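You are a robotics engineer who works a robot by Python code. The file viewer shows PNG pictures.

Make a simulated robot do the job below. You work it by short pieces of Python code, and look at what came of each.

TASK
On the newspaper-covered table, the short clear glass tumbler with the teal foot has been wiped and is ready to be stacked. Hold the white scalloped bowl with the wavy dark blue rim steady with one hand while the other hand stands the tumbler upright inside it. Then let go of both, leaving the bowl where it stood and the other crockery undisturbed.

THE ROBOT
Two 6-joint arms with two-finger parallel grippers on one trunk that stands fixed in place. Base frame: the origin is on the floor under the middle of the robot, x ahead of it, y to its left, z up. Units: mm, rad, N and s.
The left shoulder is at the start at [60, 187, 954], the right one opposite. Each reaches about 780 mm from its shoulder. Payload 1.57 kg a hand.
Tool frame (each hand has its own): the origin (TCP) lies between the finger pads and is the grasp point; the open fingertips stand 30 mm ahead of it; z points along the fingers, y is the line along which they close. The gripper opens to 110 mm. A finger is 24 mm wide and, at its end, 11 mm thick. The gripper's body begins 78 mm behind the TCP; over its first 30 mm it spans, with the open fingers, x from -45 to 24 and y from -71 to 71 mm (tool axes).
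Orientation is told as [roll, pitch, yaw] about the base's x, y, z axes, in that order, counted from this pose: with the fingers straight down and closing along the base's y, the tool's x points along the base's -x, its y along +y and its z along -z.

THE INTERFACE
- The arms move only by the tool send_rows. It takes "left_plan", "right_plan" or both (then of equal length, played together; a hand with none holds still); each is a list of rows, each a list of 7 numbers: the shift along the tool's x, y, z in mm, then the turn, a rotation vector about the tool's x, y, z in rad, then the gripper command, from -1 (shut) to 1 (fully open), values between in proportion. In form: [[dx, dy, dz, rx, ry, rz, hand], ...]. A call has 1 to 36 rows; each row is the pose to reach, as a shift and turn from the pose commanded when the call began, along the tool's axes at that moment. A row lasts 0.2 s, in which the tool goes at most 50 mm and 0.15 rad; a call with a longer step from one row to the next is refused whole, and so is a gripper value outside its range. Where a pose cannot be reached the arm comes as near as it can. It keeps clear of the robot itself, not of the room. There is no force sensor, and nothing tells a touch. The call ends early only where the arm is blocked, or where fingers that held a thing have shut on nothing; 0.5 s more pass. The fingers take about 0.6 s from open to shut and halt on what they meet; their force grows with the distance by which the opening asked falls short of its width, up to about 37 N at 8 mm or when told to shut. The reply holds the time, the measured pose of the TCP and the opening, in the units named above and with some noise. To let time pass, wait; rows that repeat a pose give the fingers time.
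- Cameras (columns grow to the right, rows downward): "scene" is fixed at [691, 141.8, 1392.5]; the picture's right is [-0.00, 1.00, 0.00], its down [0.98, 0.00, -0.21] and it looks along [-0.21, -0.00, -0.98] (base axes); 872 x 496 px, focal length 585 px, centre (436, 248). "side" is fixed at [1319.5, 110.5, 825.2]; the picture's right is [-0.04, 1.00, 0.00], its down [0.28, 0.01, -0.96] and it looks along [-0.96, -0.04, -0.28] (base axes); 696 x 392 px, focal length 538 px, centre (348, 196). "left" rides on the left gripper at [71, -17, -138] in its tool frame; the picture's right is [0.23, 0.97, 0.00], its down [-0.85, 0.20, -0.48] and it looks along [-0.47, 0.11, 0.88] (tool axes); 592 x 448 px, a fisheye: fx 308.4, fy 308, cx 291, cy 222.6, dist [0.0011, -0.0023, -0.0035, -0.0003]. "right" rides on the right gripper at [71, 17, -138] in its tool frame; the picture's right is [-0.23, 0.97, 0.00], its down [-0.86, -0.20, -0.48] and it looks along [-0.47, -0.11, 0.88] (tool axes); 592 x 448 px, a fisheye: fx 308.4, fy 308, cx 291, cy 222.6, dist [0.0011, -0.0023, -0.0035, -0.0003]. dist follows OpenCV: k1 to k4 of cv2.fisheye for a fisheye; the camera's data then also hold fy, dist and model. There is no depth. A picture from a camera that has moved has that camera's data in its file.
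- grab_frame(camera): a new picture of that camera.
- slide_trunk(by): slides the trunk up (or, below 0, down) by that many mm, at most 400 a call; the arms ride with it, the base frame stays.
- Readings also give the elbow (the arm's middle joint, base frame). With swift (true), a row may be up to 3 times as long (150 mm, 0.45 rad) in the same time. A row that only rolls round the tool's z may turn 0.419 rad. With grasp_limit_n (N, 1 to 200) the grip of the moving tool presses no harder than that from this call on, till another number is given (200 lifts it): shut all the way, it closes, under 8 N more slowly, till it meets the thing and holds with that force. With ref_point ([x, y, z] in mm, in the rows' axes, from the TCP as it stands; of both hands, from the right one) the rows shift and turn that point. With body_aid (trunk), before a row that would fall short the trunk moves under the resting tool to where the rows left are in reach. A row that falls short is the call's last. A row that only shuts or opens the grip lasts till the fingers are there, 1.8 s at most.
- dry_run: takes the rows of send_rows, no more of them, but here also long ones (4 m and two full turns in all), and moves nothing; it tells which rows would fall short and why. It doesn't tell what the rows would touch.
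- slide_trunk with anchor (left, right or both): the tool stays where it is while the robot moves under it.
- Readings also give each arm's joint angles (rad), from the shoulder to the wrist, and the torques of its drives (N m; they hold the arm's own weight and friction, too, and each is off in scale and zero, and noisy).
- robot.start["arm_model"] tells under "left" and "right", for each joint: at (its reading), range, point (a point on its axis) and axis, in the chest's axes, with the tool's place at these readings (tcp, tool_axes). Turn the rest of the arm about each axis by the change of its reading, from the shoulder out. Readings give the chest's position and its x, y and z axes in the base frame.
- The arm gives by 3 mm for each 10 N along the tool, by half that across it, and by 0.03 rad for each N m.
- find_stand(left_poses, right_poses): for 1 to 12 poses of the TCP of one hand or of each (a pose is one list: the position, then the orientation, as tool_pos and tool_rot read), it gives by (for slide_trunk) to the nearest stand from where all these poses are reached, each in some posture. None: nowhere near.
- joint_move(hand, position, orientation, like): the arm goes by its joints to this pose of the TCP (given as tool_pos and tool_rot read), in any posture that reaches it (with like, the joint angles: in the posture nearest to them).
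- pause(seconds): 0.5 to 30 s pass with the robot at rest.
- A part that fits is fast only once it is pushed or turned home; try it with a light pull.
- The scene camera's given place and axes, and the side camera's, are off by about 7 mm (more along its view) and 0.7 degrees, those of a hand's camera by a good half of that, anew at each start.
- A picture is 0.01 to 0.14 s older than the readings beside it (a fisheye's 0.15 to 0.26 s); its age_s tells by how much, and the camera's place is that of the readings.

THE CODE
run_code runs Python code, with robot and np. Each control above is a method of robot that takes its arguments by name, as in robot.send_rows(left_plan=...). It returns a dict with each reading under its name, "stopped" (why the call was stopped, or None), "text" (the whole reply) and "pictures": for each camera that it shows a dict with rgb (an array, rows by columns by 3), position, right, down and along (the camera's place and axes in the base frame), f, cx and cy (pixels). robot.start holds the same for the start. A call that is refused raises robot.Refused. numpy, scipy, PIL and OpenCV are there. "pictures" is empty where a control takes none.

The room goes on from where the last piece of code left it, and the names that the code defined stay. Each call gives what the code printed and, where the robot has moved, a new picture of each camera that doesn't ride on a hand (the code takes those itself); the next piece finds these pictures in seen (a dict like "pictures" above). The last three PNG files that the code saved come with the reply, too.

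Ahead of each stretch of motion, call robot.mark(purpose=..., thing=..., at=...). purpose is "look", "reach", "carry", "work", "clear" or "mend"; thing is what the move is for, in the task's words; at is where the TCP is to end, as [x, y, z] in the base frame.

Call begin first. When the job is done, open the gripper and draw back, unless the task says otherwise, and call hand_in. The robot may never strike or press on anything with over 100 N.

Request:
begin()

```text
The code runs in /workdir/runs/start0.
time: 0.0
left_tool_pos: [375.3, 284.2, 750.5]
left_tool_rot: [0.001, 0.002, 0.001]
left_gripper_width: 110.1
left_joint angles: [0.297, 0.51, 0.0, 2.072, -0.002, 0.56, -0.295]
left_joint torques: [-0.67, -6.18, 0.29, -3.91, 0.01, 0.08, -0.02]
left_elbow: [220.0, 236.5, 1187.4]
right_tool_pos: [419.7, -135.4, 704.1]
right_tool_rot: [0.0, 0.0, 0.0]
right_gripper_width: 109.7
right_joint angles: [-0.147, 0.705, 0.0, 1.927, 0.0, 0.51, 0.147]
right_joint torques: [-0.1, -10.51, 0.68, -3.39, -0.21, 0.0, 0.02]
right_elbow: [266.5, -156.2, 1147.1]
trunk travel left (down, up): [-482.0, 508.0]
chest position: [0.5, 0.3, 956.3]
chest axes: [[1.0, -0.0002, -0.0007], [0.0002, 1.0, -0.0002], [0.0007, 0.0002, 1.0]]
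at 0 s; pictures: scene, side
```

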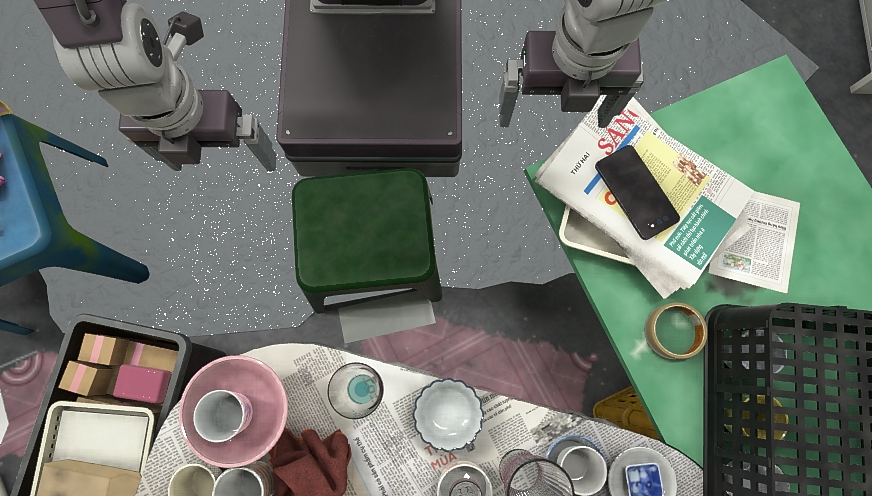

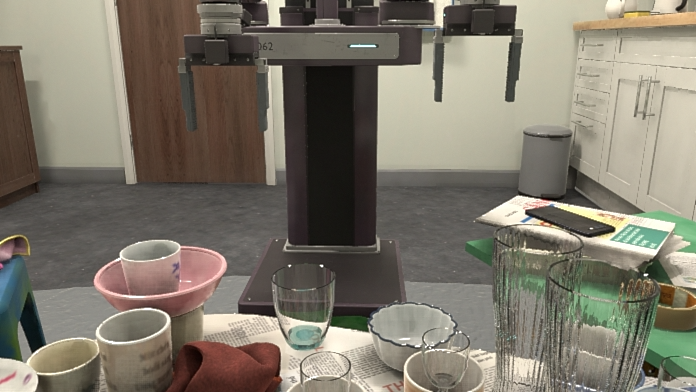

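```python
from PIL import Image
import cv2
s=robot.start
print(s.keys())
for k,v in s['pictures'].items():
    print(k,{a:b for a,b in v.items() if a!='rgb'})
print(s['arm_model'])
def crop(p,box,z,name):
    im=Image.fromarray(p['rgb']).crop(box); im=im.resize((im.width*z,im.height*z),Image.BICUBIC); im.save(name)
crop(s['pictures']['scene'],(300,336,620,496),4,'a.png')
crop(s['pictures']['side'],(240,212,560,392),4,'b.png')
```

```text
dict_keys(['stopped', 'text', 'time', 'left_tool_pos', 'left_tool_rot', 'left_gripper_width', 'left_joint angles', 'left_joint torques', 'left_elbow', 'right_tool_pos', 'right_tool_rot', 'right_gripper_width', 'right_joint angles', 'right_joint torques', 'right_elbow', 'trunk travel left (down, up)', 'chest position', 'chest axes', 'pictures', 'arm_model'])
scene {'position': array([ 691. ,  141.8, 1392.5]), 'right': array([-7.e-04,  1.e+00,  0.e+00]), 'down': array([ 9.774e-01,  7.000e-04, -2.116e-01]), 'along': array([-2.116e-01, -2.000e-04, -9.774e-01]), 'f': 584.7, 'cx': 436.0, 'cy': 248.0, 'age_s': 0.127}
right {'position': array([ 348.9, -118. ,  845. ]), 'right': array([2.269e-01, 9.739e-01, 7.000e-04]), 'down': array([ 0.8553, -0.1997,  0.4782]), 'along': array([ 0.4658, -0.108 , -0.8783]), 'f': 308.4, 'cx': 291.0, 'cy': 222.6, 'fy': 308.0, 'dist': array([ 0.0011, -0.0023, -0.0035, -0.0003]), 'model': 'fisheye', 'age_s': 0.244}
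left {'position': array([304.3, 268.5, 888.3]), 'right': array([-0.2269,  0.9739,  0.0016]), 'down': array([0.8564, 0.1987, 0.4765]), 'along': array([ 0.4638,  0.1096, -0.8791]), 'f': 308.4, 'cx': 291.0, 'cy': 222.6, 'fy': 308.0, 'dist': array([ 0.0011, -0.0023, -0.0035, -0.0003]), 'model': 'fisheye', 'age_s': 0.174}
side {'position': array([1319.5,  110.5,  825.2]), 'right': array([-0.0397,  0.9992,  0.    ]), 'down': array([ 0.279 ,  0.0111, -0.9602]), 'along': array([-0.9595, -0.0381, -0.2792]), 'f': 538.5, 'cx': 348.0, 'cy': 196.0, 'age_s': 0.13}
{'left': {'at': [0.29723, 0.50999, 0.0, 2.07101, -0.00262, 0.56043, -0.29514], 'range': [[-2.25147, 2.25147], [-0.31416, 2.70526], [0.0, 0.0], [0.03491, 2.56563], [-2.86234, 2.86234], [-0.95993, 2.00713], [-3.00197, 3.00197]], 'point': [[59.4, 187.2, -101.6], [59.4, 187.1, -1.6], [99.3, 199.4, 73.2], [220.4, 236.5, 231.5], [288.4, 257.3, 181.2], [375.3, 284.0, 36.5], [375.4, 284.1, -33.5]], 'axis': [[-0.0007, -0.0002, 1.0], [-0.2929, 0.9561, 0.0], [0.0, 0.0, 0.0], [-0.2929, 0.9561, 0.0], [-0.5089, -0.1559, 0.8466], [-0.2908, 0.9568, 0.0014], [-0.0004, -0.0016, 1.0]], 'slides': [False, False, False, False, False, False, False], 'tcp': [375.4, 284.3, -206.5], 'tool_axes': [[-1.0, 0.0001, -0.0004], [0.0001, 1.0, 0.0016], [0.0004, 0.0016, -1.0]]}, 'right': {'at': [-0.14696, 0.70511, 0.0, 1.92615, 0.0, 0.51033, 0.14713], 'range': [[-2.25147, 2.25147], [-0.31416, 2.70526], [0.0, 0.0], [0.03491, 2.56563], [-2.86234, 2.86234], [-0.95993, 2.00713], [-3.00197, 3.00197]], 'point': [[59.4, -187.6, -101.7], [59.4, -187.6, -1.7], [114.3, -179.5, 63.6], [267.5, -156.8, 194.3], [335.3, -146.8, 140.5], [417.9, -134.5, -8.5], [418.0, -134.5, -78.5]], 'axis': [[0.0007, 0.0002, -1.0], [-0.1464, 0.9892, 0.0001], [0.0, 0.0, 0.0], [-0.1464, 0.9892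, 0.0001], [0.4838, 0.0717, -0.8722], [-0.1464, 0.9892, 0.0001], [0.0007, 0.0002, -1.0]], 'slides': [False, False, False, False, False, False, False], 'tcp': [418.1, -134.5, -251.5], 'tool_axes': [[-1.0, 0.0001, -0.0007], [0.0001, 1.0, 0.0002], [0.0007, 0.0002, -1.0]]}}
at 0 s; pictures: a.png, b.png
```

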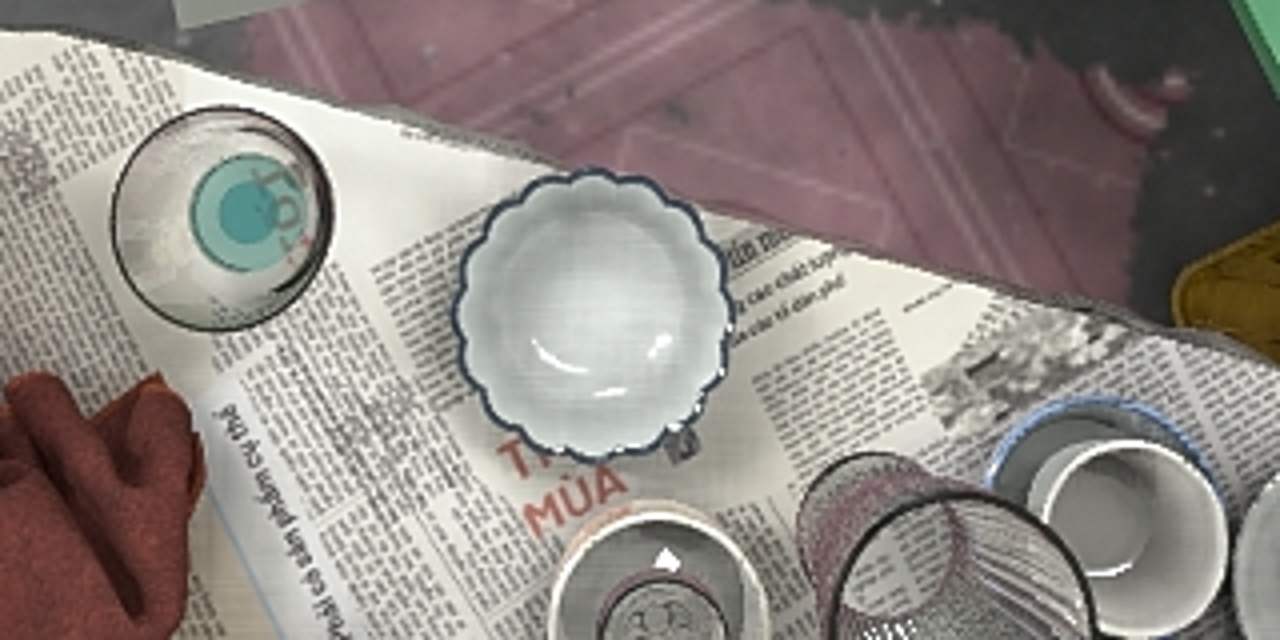

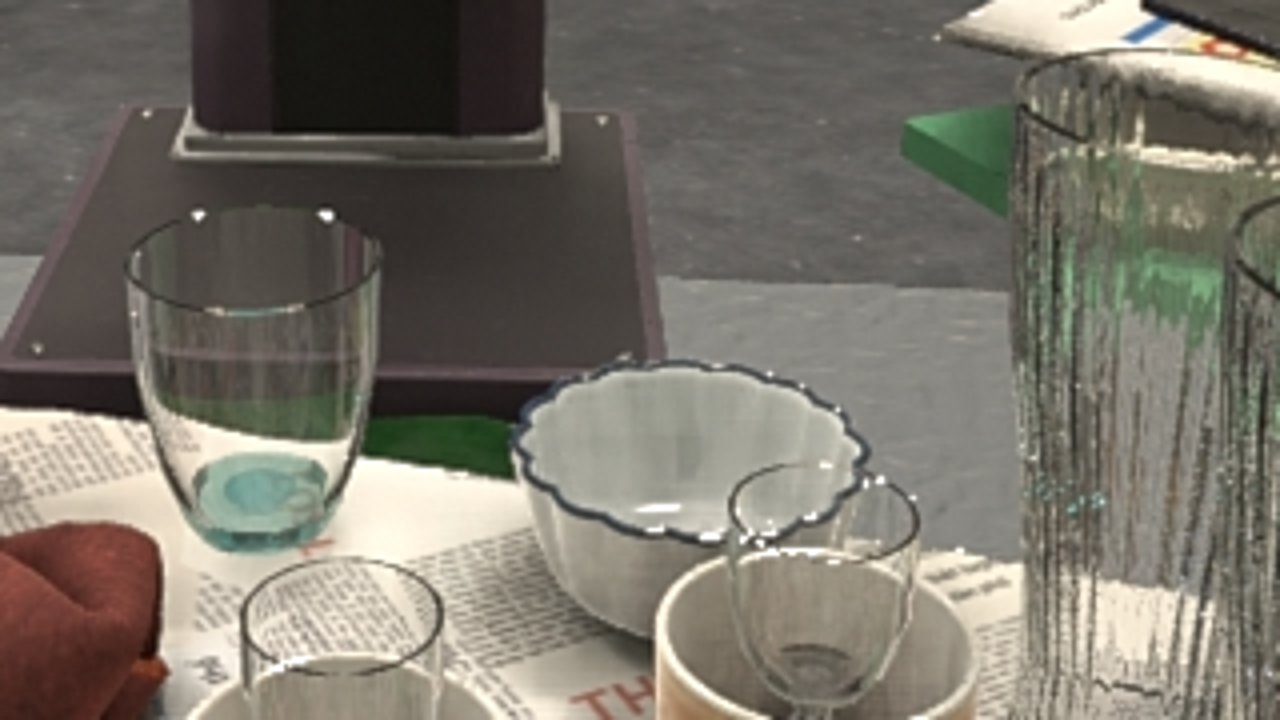

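```python
from scipy.spatial.transform import Rotation as Rot
from scipy.optimize import least_squares
def ray(p,u,v):
    x=(u-p['cx'])/p['f']; y=(v-p['cy'])/p.get('fy',p['f'])
    if p.get('model')=='fisheye':
        td=np.hypot(x,y); t=td; k=p['dist']
        for _ in range(20):
            t=td/(1+k[0]*t**2+k[1]*t**4+k[2]*t**6+k[3]*t**8)
        d=np.array([np.sin(t)*x/max(td,1e-9),np.sin(t)*y/max(td,1e-9),np.cos(t)])
    else: d=np.array([x,y,1.])
    d=d[0]*np.array(p['right'])+d[1]*np.array(p['down'])+d[2]*np.array(p['along'])
    return np.array(p['position'],float),d/np.linalg.norm(d)
def proj(p,P):
    P=np.atleast_2d(P)-p['position']
    x=P@p['right'];y=P@p['down'];z=P@p['along']
    if p.get('model')=='fisheye':
        r=np.hypot(x,y);t=np.arctan2(r,z);k=p['dist']
        td=t*(1+k[0]*t**2+k[1]*t**4+k[2]*t**6+k[3]*t**8)
        return np.c_[p['cx']+p['f']*td*x/np.maximum(r,1e-9),p['cy']+p['fy']*td*y/np.maximum(r,1e-9)]
    return np.c_[p['cx']+p['f']*x/z,p['cy']+p['f']*y/z]
def tri(*rs):
    A=np.zeros((3,3));b=np.zeros(3)
    for o,d in rs:
        M=np.eye(3)-np.outer(d,d);A+=M;b+=M@o
    P=np.linalg.solve(A,b)
    return P.round(1),[round(float(np.linalg.norm(np.cross(P-o,d))),1) for o,d in rs]
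def onz(p,u,v,z):
    o,d=ray(p,u,v);return o+d*(z-o[2])/d[2]
SC=s['pictures']['scene'];SI=s['pictures']['side']
def a(u,v):return ray(SC,300+u/4-.5,336+v/4-.5)
def b(u,v):return ray(SI,240+u/4-.5,212+v/4-.5)
print('tumb rim',tri(a(223,218),b(254,259)))
print('tumb rim L',tri(a(112,228),b(126,262)))
print('tumb rim R',tri(a(334,215),b(382,258)))
print('tumb foot',tri(a(249,212),b(260,497)))
print('bowl rim',tri(a(593,315),b(690,450)))
print('bowl rim L',tri(a(451,315),b(511,445)))
print('bowl rim R',tri(a(735,315),b(870,453)))
print('tall',tri(a(962,620),b(1190,97)))
for n in ['left','right']:
    crop(s['pictures'][n],(0,0,592,448),2,n+'.png')
crop(SI,(0,0,696,392),2,'side.png')
```

```text
tumb rim (array([712.2,  29.4, 544.9]), [1.4, 1.4])
tumb rim L (array([715.6,  -9.6, 544.8]), [1.4, 1.4])
tumb rim R (array([711.2,  68.7, 545.5]), [1.6, 1.6])
tumb foot (array([712. ,  28.9, 462.2]), [2.0, 2.0])
bowl rim (array([748.1, 161.3, 502.3]), [2.2, 2.2])
bowl rim L (array([747.9, 108.8, 502.7]), [1.8, 1.8])
bowl rim R (array([748.2, 213.7, 502.5]), [2.6, 2.6])
tall (array([827.8, 269.5, 644.2]), [2.7, 2.7])
at 0 s; pictures: left.png, right.png, side.png
```

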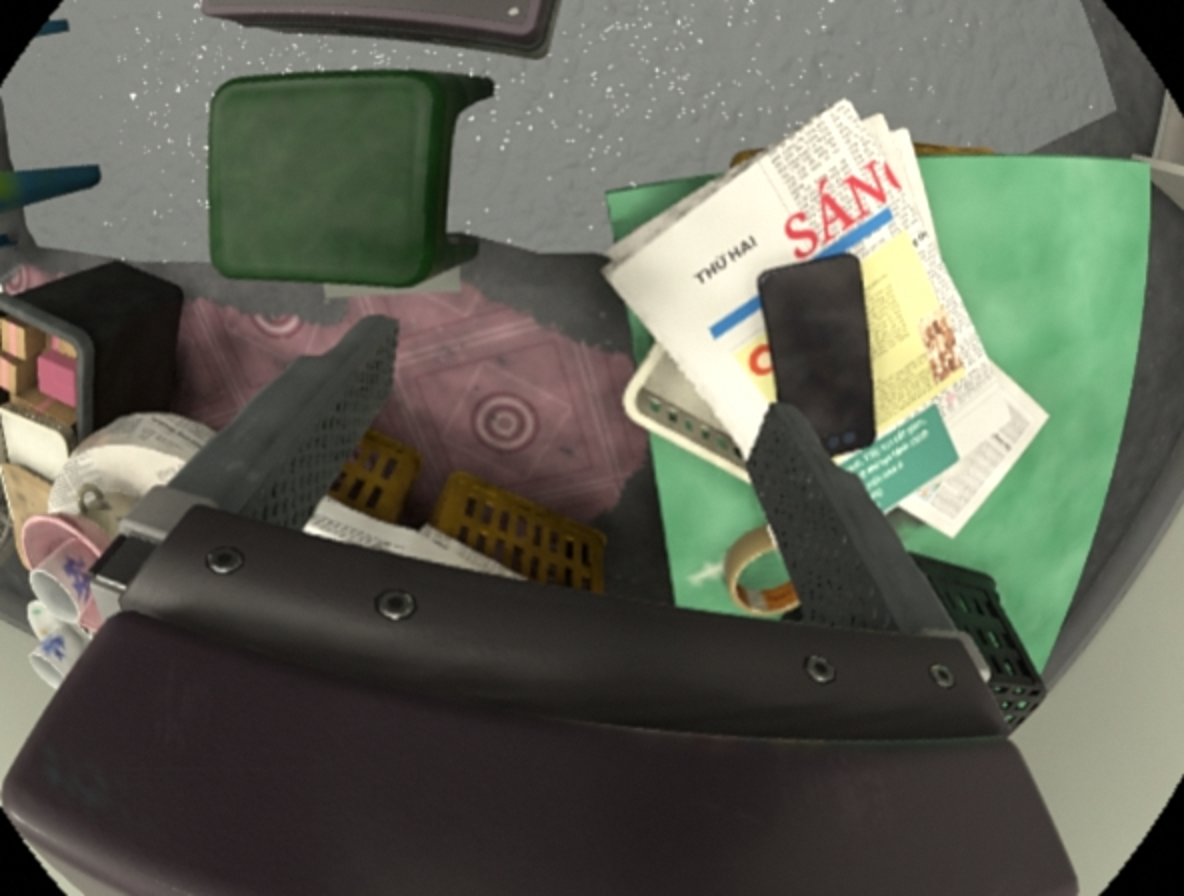

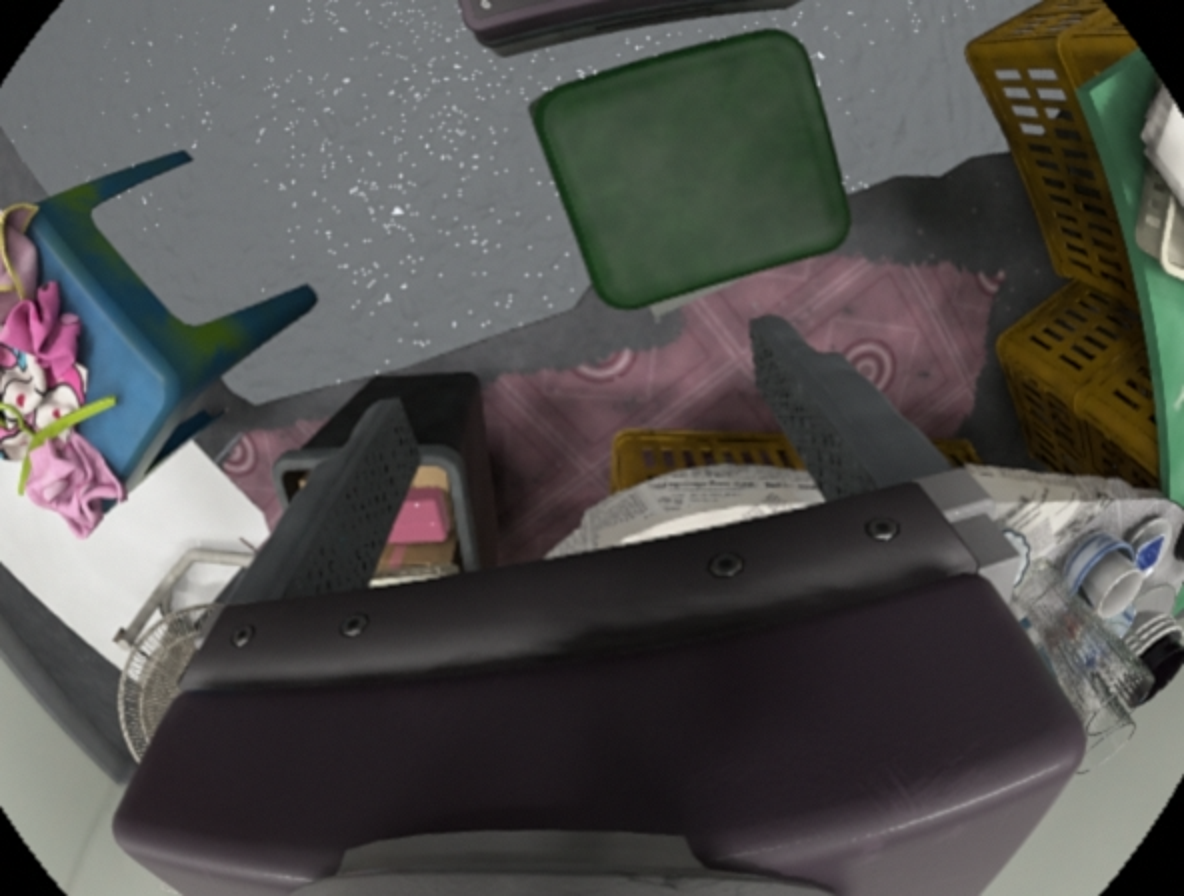

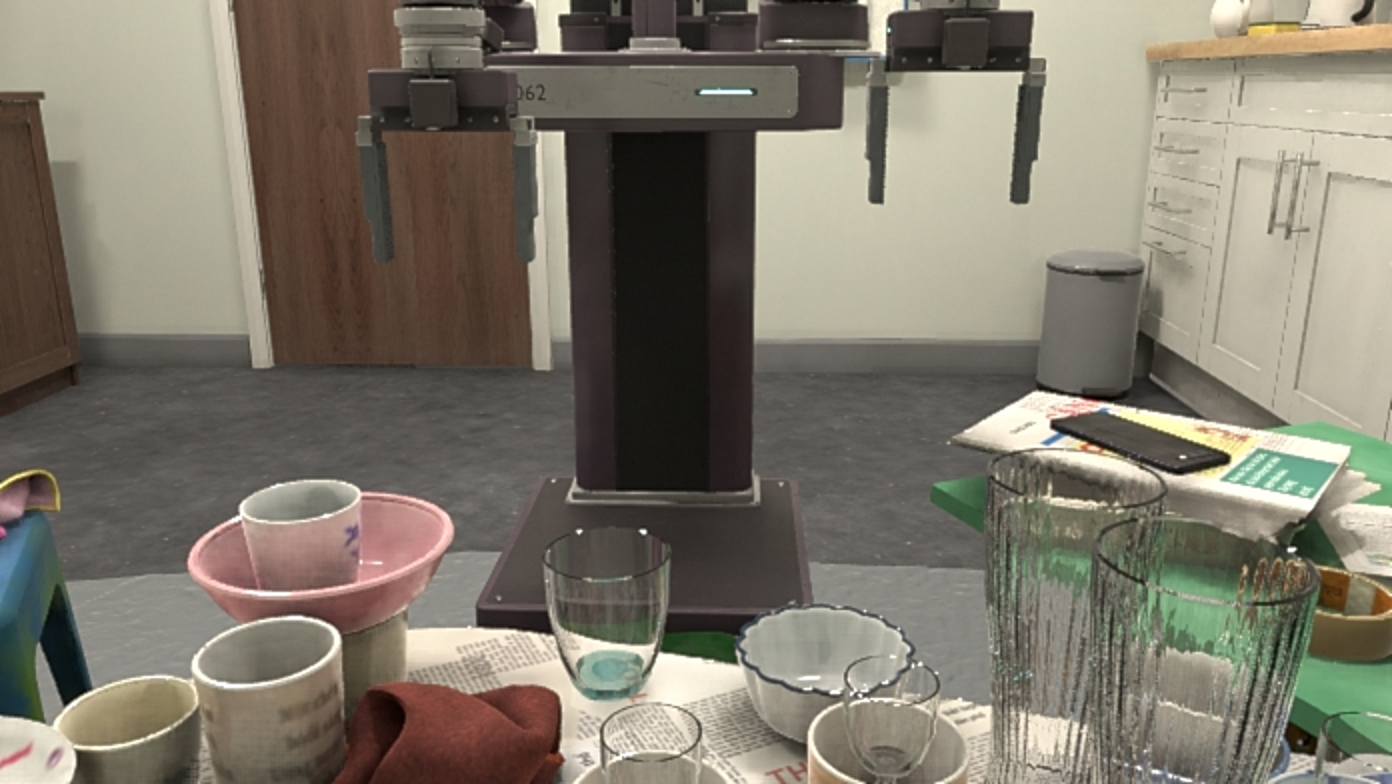

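```python
def grab(cam,n=1):
    ps=[robot.grab_frame(camera=cam)['pictures'][cam] for _ in range(n)]
    p=dict(ps[-1]); p['rgb']=np.mean([q['rgb'].astype(float) for q in ps],0).round().astype(np.uint8)
    for k in ['position','right','down','along']: p[k]=np.mean([q[k] for q in ps],0)
    return p
SC0=grab('scene',5);SI0=grab('side',5)
from PIL import ImageDraw
def zoom(p,box,z,name,pts=None,grid=10):
    im=Image.fromarray(p['rgb']).crop(box); im=im.resize((im.width*z,im.height*z),Image.BICUBIC)
    d=ImageDraw.Draw(im)
    if grid:
        for u in range((box[0]//grid+1)*grid,box[2],grid):
            x=(u-box[0]+.5)*z; d.line([x,0,x,6],fill=(255,255,0)); 
            if u%(2*grid)==0:d.text((x-8,8),str(u),fill=(255,255,0))
        for v in range((box[1]//grid+1)*grid,box[3],grid):
            y=(v-box[1]+.5)*z; d.line([0,y,6,y],fill=(255,255,0)); 
            if v%(2*grid)==0:d.text((8,y-5),str(v),fill=(255,255,0))
    if pts is not None:
        for u,v in pts:
            x=(u-box[0]+.5)*z;y=(v-box[1]+.5)*z
            d.ellipse([x-1.5,y-1.5,x+1.5,y+1.5],fill=(255,0,0))
    im.save(name); return im
def Rtool(rpy): return Rot.from_euler('xyz',rpy).as_matrix()@np.diag([-1.,1,-1])
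def hand_pts(r,h):
    P=np.array(r[h+'_tool_pos']);R=Rtool(r[h+'_tool_rot']);w=r[h+'_gripper_width']/2
    L=[[x,sg*(w+t),30] for x in(-12,12) for sg in(-1,1) for t in(0,11)]+[[x,y,-78] for x in(-45,24) for y in(-71,71)]+[[71,17 if h=='right' else -17,-138]]
    return P+np.array(L)@R.T
pts=np.r_[hand_pts(s,'left'),hand_pts(s,'right')]
zoom(SC0,(30,0,310,190),5,'a.png',proj(SC0,pts))
zoom(SC0,(470,0,750,190),5,'b.png',proj(SC0,pts))
zoom(SI0,(160,0,540,150),4,'c.png',proj(SI0,pts))
print('green corner',tri(ray(SC,524,170),ray(SI,466,242)))
print('news corner',tri(ray(SC,535,178),ray(SI,475,220)))
print('news corner2',tri(ray(SC,608,90),ray(SI,518,196)))
print('phone',tri(ray(SC,638,192),ray(SI,569,221)))
print('tape',tri(ray(SC,678,331),ray(SI,668,297)))
print('pink bowl',tri(ray(SC,234,411),ray(SI,160,273)))
print('cup in pink',tri(ray(SC,218,416),ray(SI,150,251)))
print('mug front of bowl',tri(ray(SC,464,491),ray(SI,443.5,372)))
```

```text
green corner (array([353.7, 293.2, 455.6]), [3.2, 3.2])
news corner (array([387. , 300.9, 511.1]), [2.6, 2.6])
news corner2 (array([236.7, 420.8, 514.4]), [1.3, 1.3])
phone (array([413. , 458.8, 520. ]), [2.3, 2.3])
tape (array([626.6, 520.5, 482.5]), [4.9, 4.9])
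pink bowl (array([ 740.1, -136. ,  558.8]), [0.1, 0.1])
cup in pink (array([ 744.3, -145.1,  588.8]), [1.7, 1.7])
mug front of bowl (array([852.7, 184.1, 509. ]), [2.5, 2.5])
at 0 s; pictures: a.png, b.png, c.png
```

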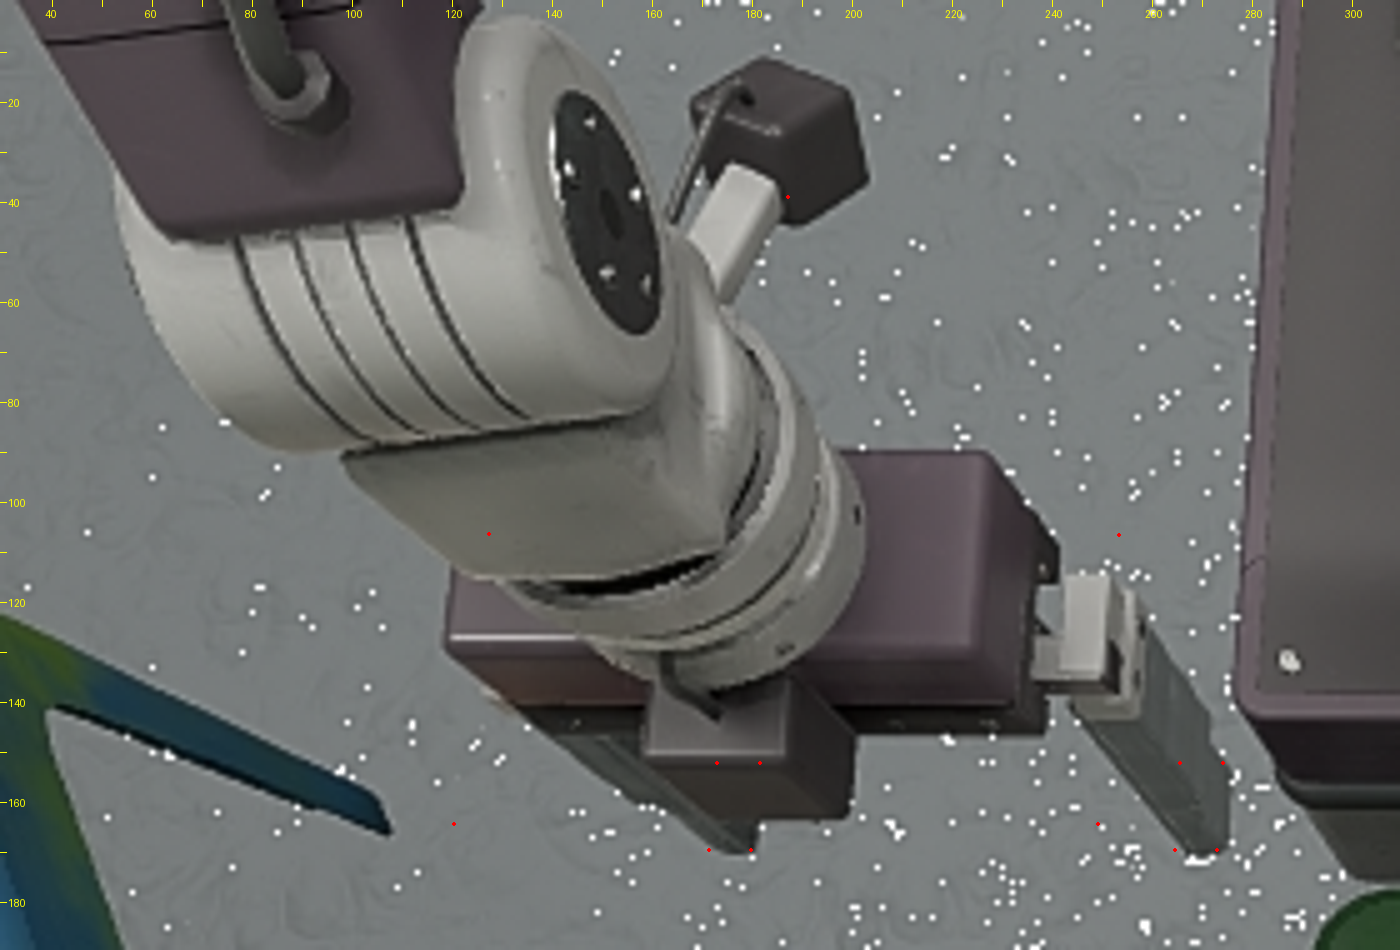

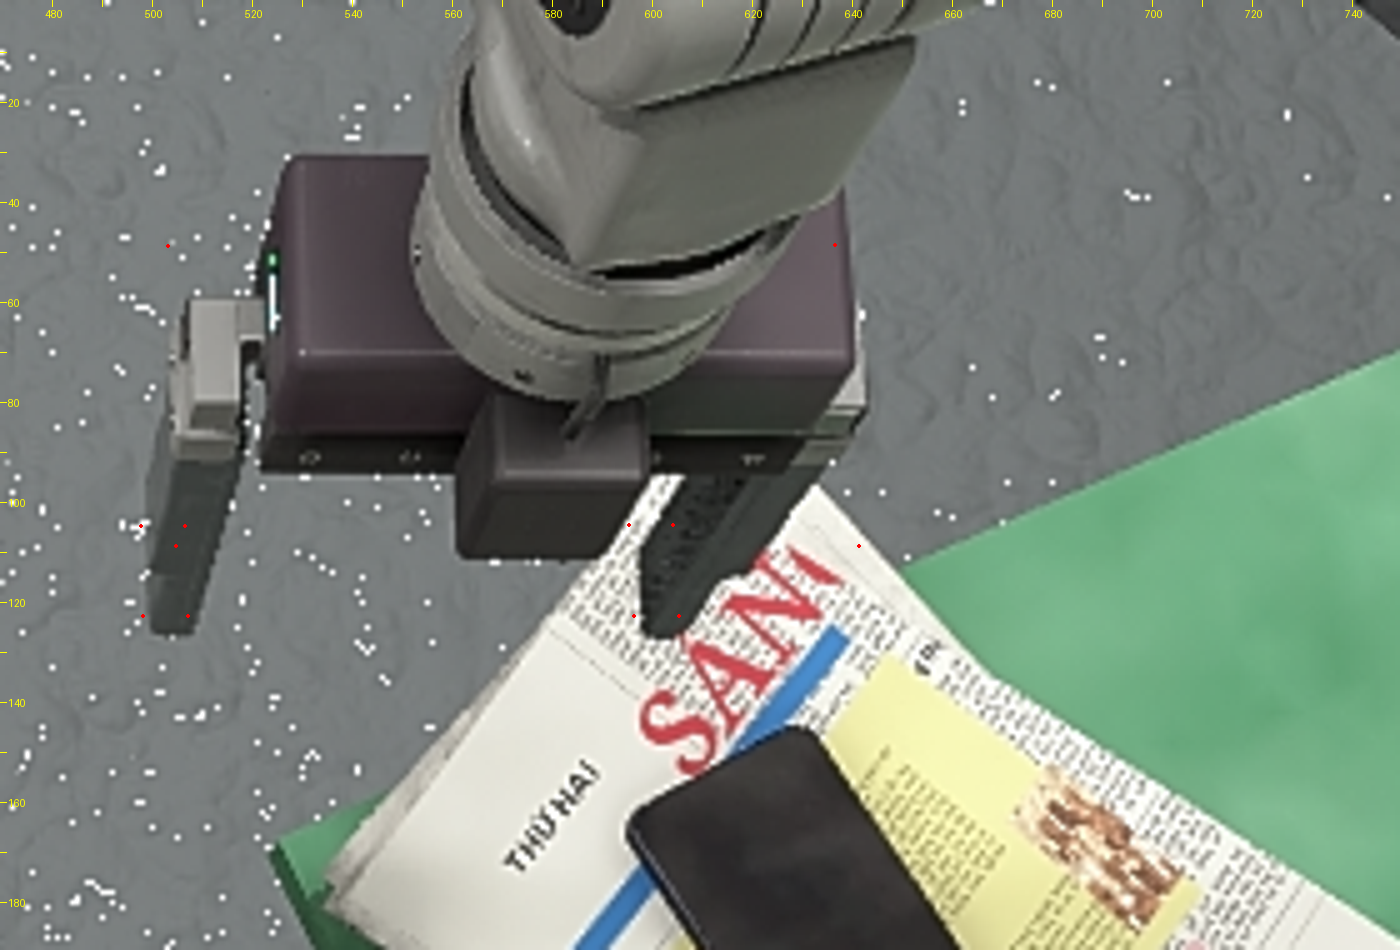

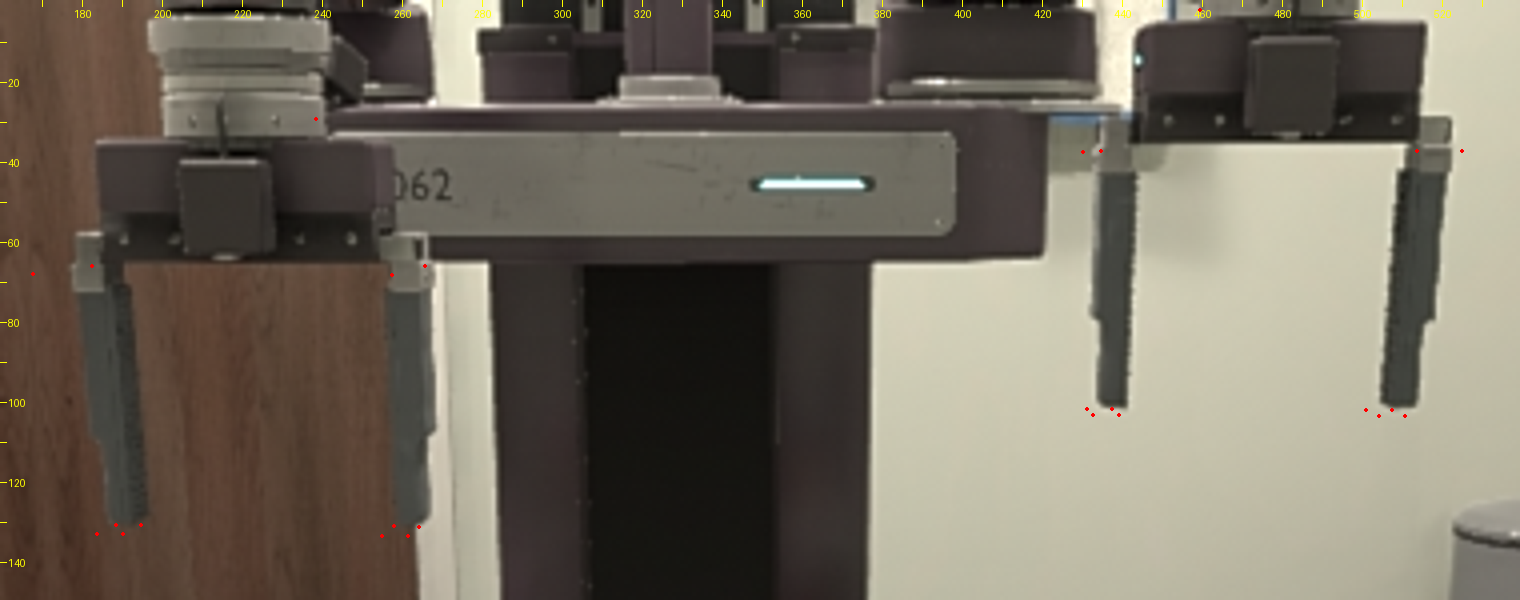

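```python
AM=s['arm_model']
def fk(h,q,cz):
    m=AM[h];R=np.eye(3);t=np.zeros(3);pts=[]
    for i in range(7):
        p=np.array(m['point'][i]);ax=np.array(m['axis'][i])
        pts.append(R@p+t)
        Ri=Rot.from_rotvec(ax*(q[i]-m['at'][i])).as_matrix()
        t=R@(p-Ri@p)+t;R=R@Ri
    c=np.array([0.5,0.3,cz])
    return R@np.array(m['tcp'])+t+c,R@np.array(m['tool_axes']).T,np.array(pts)+c
IDX=[0,1,3,4,5,6]
def ik(h,P,R,cz,q0):
    rg=np.array(AM[h]['range'])[IDX]
    def full(x):
        q=np.zeros(7);q[IDX]=x;return q
    x0=np.clip(np.array(q0)[IDX],rg[:,0]+1e-4,rg[:,1]-1e-4)
    def f(x):
        p,r,_=fk(h,full(x),cz)
        return np.r_[p-P,200*Rot.from_matrix(r@R.T).as_rotvec(),0.5*(x-x0)]
    o=least_squares(f,x0,bounds=(rg[:,0],rg[:,1]))
    return full(o.x),np.linalg.norm(o.fun[:6])
def RY(pitch,yaw): # pitch: degrees under the horizontal
    return Rtool([0,-np.radians(90-pitch),np.radians(yaw)])
def boxp(x0,x1,y0,y1,z0,z1,st=6):
    g=[np.linspace(a,b,max(2,int(abs(b-a)/st)+1)) for a,b in((x0,x1),(y0,y1),(z0,z1))]
    G=np.stack(np.meshgrid(*g,indexing='ij'),-1);m=np.ones(G.shape[:3],bool);m[1:-1,1:-1,1:-1]=False
    return G[m]
def sph(c,r,n=150):
    i=np.arange(n)+.5;ph=np.arccos(1-2*i/n);th=np.pi*(1+5**.5)*i
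    return np.array(c)+r*np.c_[np.cos(th)*np.sin(ph),np.sin(th)*np.sin(ph),np.cos(ph)]
def hand_parts(h,w):
    sg=1 if h=='right' else -1
    return {'f+':boxp(-12,12,w/2,w/2+15,-90,30),'f-':boxp(-12,12,-w/2-15,-w/2,-90,30),'body':boxp(-24,24,-58,58,-130,-78),'box':boxp(-45,-24,-17,17,-122,-80),
     'cyl':np.concatenate([sph([0,0,z],35) for z in(-150,-175,-200)]),'wrist':sph([0,0,-243],52,300),'cam':sph([78,19*sg,-150],26)}
from scipy.spatial import cKDTree
def world_parts(h,P,R,w): return {k:P+v@R.T for k,v in hand_parts(h,w).items()}
def clear(A,B,n=2):
    out=[]
    for kb,vb in B.items():
        T=cKDTree(vb)
        for ka,va in A.items(): out.append((round(T.query(va)[0].min()),ka,kb))
    return sorted(out)[:n]
BW=np.array([748.,160,0]);TU=np.array([712.,28,0])
for rp in (12,18):
  Rr=RY(rp,26.8);Pr=BW+[0,0,535]-10*Rr[:,2]
  for cz in (560,600,640):
    q,e=ik('right',Pr,Rr,cz,[-.47,1.3,0,.5,0,.1,0]);print('R',rp,cz,q.round(2),round(e,1))
  for lp in (0,8,15):
    for ly in (-15,-25,-35,-45):
        Rl=RY(lp,ly);Pl=BW+[0,0,478]-12*Rl[:,2]
        q,e=ik('left',Pl,Rl,600,[.2,1.2,0,1,-1.5,.7,1.5]);q2,e2=ik('left',Pl,Rl,600,[.2,1.2,0,1,1.5,.7,-1.5])
        if e2<e:q,e=q2,e2
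        print(rp,lp,ly,clear(world_parts('right',Pr,Rr,92),world_parts('left',Pl,Rl,100)),q.round(2),round(e,1),fk('left',q,600)[2][5].round())
for uv in [(300,344),(350,352),(400,364),(440,376),(500,394),(560,410),(600,420)]: print('edge',onz(SC,*uv,453).round())
for uv in [(524,170),(570,262),(610,345),(650,420)]: print('green',onz(SC,*uv,455).round())
for uv in [(535,178),(562,225),(562,242),(620,262),(668,297)]: print('news',onz(SC,*uv,508).round())
```

```text
R 12 560 [-0.47  1.16  0.    0.75 -0.   -0.13  0.  ] 0.0
R 12 600 [-0.47  1.24  0.    0.76 -0.   -0.22  0.  ] 0.0
R 12 640 [-0.47  1.33  0.    0.73 -0.   -0.27  0.  ] 0.0
12 0 -15 [(7, 'body', 'box'), (14, 'f+', 'box')] [ 0.09  1.2   0.    1.36  2.73  1.03 -2.92] 0.0 [502. 226. 478.]
12 0 -25 [(14, 'f+', 'box'), (20, 'body', 'box')] [ 0.17  1.26  0.    1.22  2.41  1.04 -2.72] 0.0 [517. 268. 478.]
12 0 -35 [(17, 'f+', 'box'), (28, 'body', 'body')] [ 0.24  1.37  0.    0.95  2.1   1.07 -2.46] 0.0 [539. 306. 478.]
12 0 -45 [(23, 'f+', 'box'), (30, 'body', 'body')] [ 0.29  1.68  0.    0.25  1.76  1.1  -1.97] 1.8 [565. 339. 479.]
12 8 -15 [(1, 'f+', 'box'), (3, 'body', 'box')] [ 0.09  1.11  0.    1.4   2.67  0.85 -2.87] 0.0 [504. 225. 514.]
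12 8 -25 [(1, 'f+', 'box'), (13, 'body', 'body')] [ 0.17  1.16  0.    1.26  2.32  0.88 -2.63] 0.0 [519. 267. 514.]
12 8 -35 [(6, 'f+', 'box'), (14, 'body', 'body')] [ 0.24  1.27  0.    1.01  1.98  0.94 -2.36] 0.0 [541. 305. 514.]
12 8 -45 [(15, 'f+', 'box'), (19, 'body', 'body')] [ 0.29  1.52  0.    0.45  1.63  1.06 -1.95] 0.0 [569. 339. 514.]
12 15 -15 [(1, 'body', 'body'), (2, 'body', 'box')] [ 0.08  1.04  0.    1.4   2.59  0.67 -2.78] 0.0 [510. 224. 544.]
12 15 -25 [(1, 'body', 'body'), (2, 'f+', 'box')] [ 0.16  1.1   0.    1.25  2.18  0.73 -2.5 ] 0.0 [525. 264. 544.]
12 15 -35 [(1, 'f+', 'box'), (2, 'body', 'body')] [ 0.23  1.21  0.    1.01 -1.32 -0.84  0.93] 0.0 [546. 301. 544.]
12 15 -45 [(7, 'f+', 'box'), (12, 'body', 'body')] [ 0.28  1.44  0.    0.49  1.48  1.01 -1.84] 0.0 [574. 334. 544.]
R 18 560 [-0.47  1.19  0.    0.59  0.01  0.1  -0.01] 0.0
R 18 600 [-0.47  1.24  0.    0.65 -0.03 -0.    0.03] 0.1
R 18 640 [-0.47  1.32  0.    0.64 -0.01 -0.07  0.01] 0.0
18 0 -15 [(17, 'body', 'box'), (20, 'cam', 'body')] [ 0.09  1.2   0.    1.36  2.73  1.03 -2.92] 0.0 [502. 226. 478.]
18 0 -25 [(20, 'f+', 'box'), (25, 'body', 'box')] [ 0.17  1.26  0.    1.22  2.41  1.04 -2.72] 0.0 [517. 268. 478.]
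18 0 -35 [(21, 'f+', 'box'), (29, 'f+', 'f+')] [ 0.24  1.37  0.    0.95  2.1   1.07 -2.46] 0.0 [539. 306. 478.]
18 0 -45 [(25, 'f+', 'box'), (32, 'f+', 'f+')] [ 0.29  1.68  0.    0.25  1.76  1.1  -1.97] 1.8 [565. 339. 479.]
18 8 -15 [(2, 'body', 'box'), (6, 'f+', 'box')] [ 0.09  1.11  0.    1.4   2.67  0.85 -2.87] 0.0 [504. 225. 514.]
18 8 -25 [(6, 'f+', 'box'), (19, 'body', 'box')] [ 0.17  1.16  0.    1.26  2.32  0.88 -2.63] 0.0 [519. 267. 514.]
18 8 -35 [(7, 'f+', 'box'), (22, 'f+', 'f+')] [ 0.24  1.27  0.    1.01  1.98  0.94 -2.36] 0.0 [541. 305. 514.]
18 8 -45 [(14, 'f+', 'box'), (26, 'f+', 'body')] [ 0.29  1.52  0.    0.45  1.63  1.06 -1.95] 0.0 [569. 339. 514.]
18 15 -15 [(2, 'f+', 'box'), (3, 'body', 'box')] [ 0.08  1.04  0.    1.4   2.59  0.67 -2.78] 0.0 [510. 224. 544.]
18 15 -25 [(2, 'f+', 'box'), (9, 'body', 'body')] [ 0.16  1.1   0.    1.25  2.18  0.73 -2.5 ] 0.0 [525. 264. 544.]
18 15 -35 [(1, 'f+', 'box'), (11, 'body', 'body')] [ 0.23  1.21  0.    1.01 -1.32 -0.84  0.93] 0.0 [546. 301. 544.]
18 15 -45 [(8, 'f+', 'box'), (15, 'f+', 'body')] [ 0.28  1.44  0.    0.49  1.48  1.01 -1.84] 0.0 [574. 334. 544.]
edge [644. -74. 453.]
edge [656.   6. 453.]
edge [675.  85. 453.]
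edge [693. 148. 453.]
edge [721. 242. 453.]
edge [745. 334. 453.]
edge [759. 395. 453.]
green [353. 290. 455.]
green [511. 360. 455.]
green [645. 417. 455.]
green [759. 472. 455.]
news [386. 299. 508.]
news [463. 338. 508.]
news [490. 337. 508.]
news [521. 425. 508.]
news [575. 494. 508.]
at 0 s; pictures: none, as the robot has not moved
```

```python
def seg(a,b,n=40): return np.linspace(a,b,n)
def ring(c,r,n=60): t=np.linspace(0,2*np.pi,n,endpoint=False);return np.array(c)+np.c_[r*np.cos(t),r*np.sin(t),0*t]
ENV={'news':np.concatenate([seg([386,299,z],[463,338,z]) for z in(500,513)]+[seg([463,338,z],[490,337,z]) for z in(470,508)]+[seg([490,337,508],[521,425,508]),seg([386,299,513],[237,421,515]),seg([420,340,520],[420,460,525])]),
 'green':seg([353,290,455],[759,472,455],100),
 'edge':seg([656,6,453],[759,395,453],100),'pink':ring([740,-136,559],77),'mug':ring([853,184,509],42),
 'tall':np.concatenate([ring([828,270,z],33+(z-453)/191*10) for z in range(453,650,15)])}
def arm_parts(h,q,cz):
    pts=fk(h,q,cz)[2]
    return {'fore':np.concatenate([sph(c,45,80) for c in seg(pts[4],pts[5],8)])}
for cz in (620,650,680):
    print('cz',cz)
    for lp,ly,back,z in [(0,-25,15,478),(2,-23,15,478),(0,-20,15,478),(4,-18,65,480),(8,-18,70,482),(10,-20,70,482),(20,-20,100,510)]:
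        Rl=RY(lp,ly);Pl=BW+[0,0,z]-back*Rl[:,2]
        q,e=ik('left',Pl,Rl,cz,[.2,1.2,0,1.2,2.3,1,-2.6])
        print(' L',lp,ly,back,q.round(2),round(e,1),clear({**world_parts('left',Pl,Rl,110),**arm_parts('left',q,cz)},ENV,4))
    for rp,c,yw,back,z in [(18,TU,18.3,80,528),(18,TU,18.3,8,528),(18,BW,26.8,8,600),(18,BW,26.8,8,534)]:
        Rr=RY(rp,yw);Pr=c+[0,0,z]-back*Rr[:,2]
        q,e=ik('right',Pr,Rr,cz,[-.47,1.3,0,.8,0,.1,0]);print(' R',Pr.round(),q.round(2),round(e,1))
def rpy(R): return Rot.from_matrix(R@np.diag([-1.,1,-1])).as_euler('xyz')
Rl=RY(2,-23);Pl=BW+[0,0,478]-15*Rl[:,2];Rr=RY(18,26.8);Pr=BW+[0,0,534]-8*Rr[:,2]
print(robot.find_stand(left_poses=[list(Pl)+list(rpy(Rl))],right_poses=[list(Pr)+list(rpy(Rr)),list(Pr+[0,0,66])+list(rpy(Rr))])['text'])
```

```text
cz 620
 L 0 -25 15 [ 0.18  1.31  0.    1.19  2.42  1.06 -2.74] 0.0 [(13, 'f+', 'edge'), (13, 'f-', 'edge'), (21, 'wrist', 'news'), (29, 'fore', 'news')]
 L 2 -23 15 [ 0.16  1.27  0.    1.25  2.47  1.02 -2.77] 0.0 [(14, 'f-', 'edge'), (15, 'f+', 'edge'), (29, 'wrist', 'news'), (30, 'f+', 'tall')]
 L 0 -20 15 [ 0.14  1.28  0.    1.28  2.58  1.06 -2.84] 0.0 [(13, 'f+', 'edge'), (13, 'f-', 'edge'), (30, 'f+', 'tall'), (38, 'body', 'edge')]
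 L 4 -18 65 [ 0.17  1.1   0.    1.63  2.61  1.14 -2.93] 0.0 [(18, 'f-', 'edge'), (19, 'f+', 'edge'), (19, 'wrist', 'news'), (25, 'fore', 'news')]
 L 8 -18 70 [ 0.17  1.02  0.    1.67  2.58  1.05 -2.91] 0.0 [(19, 'wrist', 'news'), (23, 'f-', 'edge'), (24, 'f+', 'edge'), (26, 'fore', 'news')]
 L 10 -20 70 [ 0.19  1.01  0.    1.65  2.49  0.99 -2.85] 0.0 [(15, 'wrist', 'news'), (22, 'fore', 'news'), (24, 'f-', 'edge'), (26, 'f+', 'edge')]
 L 20 -20 100 [ 0.21  0.74  0.    1.76  2.28  0.72 -2.63] 0.0 [(71, 'f+', 'edge'), (74, 'f-', 'edge'), (74, 'wrist', 'news'), (79, 'f+', 'tall')]
 R [640.   4. 553.] [-0.32  0.7   0.    1.84 -0.   -0.65  0.  ] 0.0
 R [705.  26. 530.] [-0.32  0.93  0.    1.44 -0.   -0.49  0.  ] 0.0
 R [741. 157. 602.] [-0.47  1.21  0.    0.54  0.    0.14 -0.  ] 0.0
 R [741. 157. 536.] [-0.47  1.3   0.    0.61 -0.02 -0.02  0.02] 0.0
cz 650
 L 0 -25 15 [ 0.18  1.41  0.    1.11  2.43  1.07 -2.75] 0.0 [(13, 'f+', 'edge'), (13, 'f-', 'edge'), (21, 'wrist', 'news'), (29, 'fore', 'news')]
 L 2 -23 15 [ 0.16  1.36  0.    1.17  2.47  1.04 -2.78] 0.0 [(14, 'f-', 'edge'), (15, 'f+', 'edge'), (29, 'wrist', 'news'), (30, 'f+', 'tall')]
 L 0 -20 15 [ 0.14  1.37  0.    1.2   2.58  1.08 -2.85] 0.0 [(13, 'f+', 'edge'), (13, 'f-', 'edge'), (30, 'f+', 'tall'), (38, 'body', 'edge')]
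 L 4 -18 65 [ 0.17  1.19  0.    1.57  2.61  1.17 -2.95] 0.0 [(18, 'f-', 'edge'), (19, 'f+', 'edge'), (19, 'wrist', 'news'), (25, 'fore', 'news')]
 L 8 -18 70 [ 0.17  1.11  0.    1.63  2.59  1.08 -2.94] 0.0 [(19, 'wrist', 'news'), (23, 'f-', 'edge'), (24, 'f+', 'edge'), (26, 'fore', 'news')]
 L 10 -20 70 [ 0.19  1.09  0.    1.61  2.51  1.03 -2.88] 0.0 [(15, 'wrist', 'news'), (22, 'fore', 'news'), (24, 'f-', 'edge'), (26, 'f+', 'edge')]
 L 20 -20 100 [ 0.21  0.81  0.    1.76  2.34  0.77 -2.72] 0.0 [(71, 'f+', 'edge'), (74, 'f-', 'edge'), (74, 'wrist', 'news'), (79, 'f+', 'tall')]
 R [640.   4. 553.] [-0.32  0.78  0.    1.84 -0.   -0.73  0.  ] 0.0
 R [705.  26. 530.] [-0.32  1.    0.    1.43 -0.   -0.55  0.  ] 0.0
 R [741. 157. 602.] [-0.47  1.24  0.    0.6   0.01  0.05 -0.01] 0.0
 R [741. 157. 536.] [-0.47  1.37  0.    0.59 -0.01 -0.07  0.01] 0.0
cz 680
 L 0 -25 15 [ 0.18  1.51  0.    1.    2.43  1.07 -2.75] 0.0 [(13, 'f+', 'edge'), (13, 'f-', 'edge'), (21, 'wrist', 'news'), (29, 'fore', 'news')]
 L 2 -23 15 [ 0.16  1.46  0.    1.08  2.48  1.04 -2.79] 0.0 [(14, 'f-', 'edge'), (15, 'f+', 'edge'), (29, 'wrist', 'news'), (30, 'f+', 'tall')]
 L 0 -20 15 [ 0.14  1.47  0.    1.11  2.58  1.08 -2.86] 0.0 [(13, 'f+', 'edge'), (13, 'f-', 'edge'), (30, 'f+', 'tall'), (38, 'body', 'edge')]
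 L 4 -18 65 [ 0.17  1.29  0.    1.5   2.62  1.19 -2.97] 0.0 [(18, 'f-', 'edge'), (19, 'f+', 'edge'), (19, 'wrist', 'news'), (25, 'fore', 'news')]
 L 8 -18 70 [ 0.17  1.21  0.    1.57  2.6   1.11 -2.96] 0.0 [(19, 'wrist', 'news'), (23, 'f-', 'edge'), (24, 'f+', 'edge'), (26, 'fore', 'news')]
 L 10 -20 70 [ 0.19  1.19  0.    1.56  2.52  1.06 -2.91] 0.0 [(15, 'wrist', 'news'), (22, 'fore', 'news'), (24, 'f-', 'edge'), (26, 'f+', 'edge')]
 L 20 -20 100 [ 0.21  0.89  0.    1.74  2.39  0.82 -2.78] 0.0 [(71, 'f+', 'edge'), (74, 'f-', 'edge'), (74, 'wrist', 'news'), (79, 'f+', 'tall')]
 R [640.   4. 553.] [-0.32  0.86  0.    1.82 -0.   -0.8   0.  ] 0.0
 R [705.  26. 530.] [-0.32  1.08  0.    1.4  -0.   -0.6   0.  ] 0.0
 R [741. 157. 602.] [-0.47  1.29  0.    0.61 -0.03 -0.01  0.03] 0.0
 R [741. 157. 536.] [-0.47  1.46  0.    0.51 -0.01 -0.08  0.01] 0.0
by: None
at 0 s; pictures: scene, side
```

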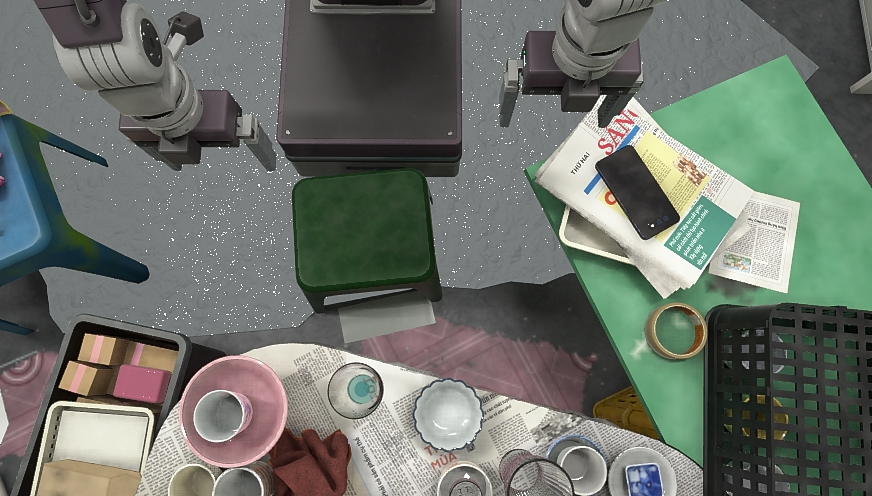

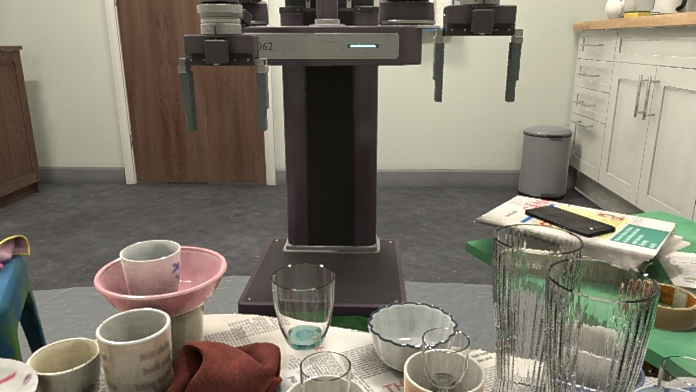

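```python
def pose(P,R): return [float(x) for x in list(P)+list(rpy(R))]
import time
t=time.time()
for lp,ly in[(2,-23),(10,-20),(0,0),(30,0)]:
    Rl=RY(lp,ly);Pl=BW+[0,0,478]-15*Rl[:,2]
    print('L',lp,ly,robot.find_stand(left_poses=[pose(Pl,Rl)])['text'],round(time.time()-t,1))
for rp,c,yw,back,z in [(18,TU,18.3,8,528),(18,BW,26.8,8,534),(18,BW,26.8,8,600),(12,BW,26.8,10,534),(5,BW,26.8,15,534)]:
    Rr=RY(rp,yw);Pr=c+[0,0,z]-back*Rr[:,2]
    print('R',rp,Pr.round(),robot.find_stand(right_poses=[pose(Pr,Rr)])['text'],round(time.time()-t,1))
```

```text
L 2 -23 by: -400.0 0.1
L 10 -20 by: -400.0 0.1
code6:7: UserWarning: Gimbal lock detected. Setting third angle to zero since it is not possible to uniquely determine all angles.
  print('L',lp,ly,robot.find_stand(left_poses=[pose(Pl,Rl)])['text'],round(time.time()-t,1))
L 0 0 by: None 0.2
L 30 0 by: -300.0 0.2
R 18 [705.  26. 530.] by: -300.0 0.3
R 18 [741. 157. 536.] by: None 0.3
R 18 [741. 157. 602.] by: None 0.4
R 12 [739. 156. 536.] by: None 0.4
R 5 [735. 153. 535.] by: -400.0 0.5
at 0 s; pictures: scene, side
```

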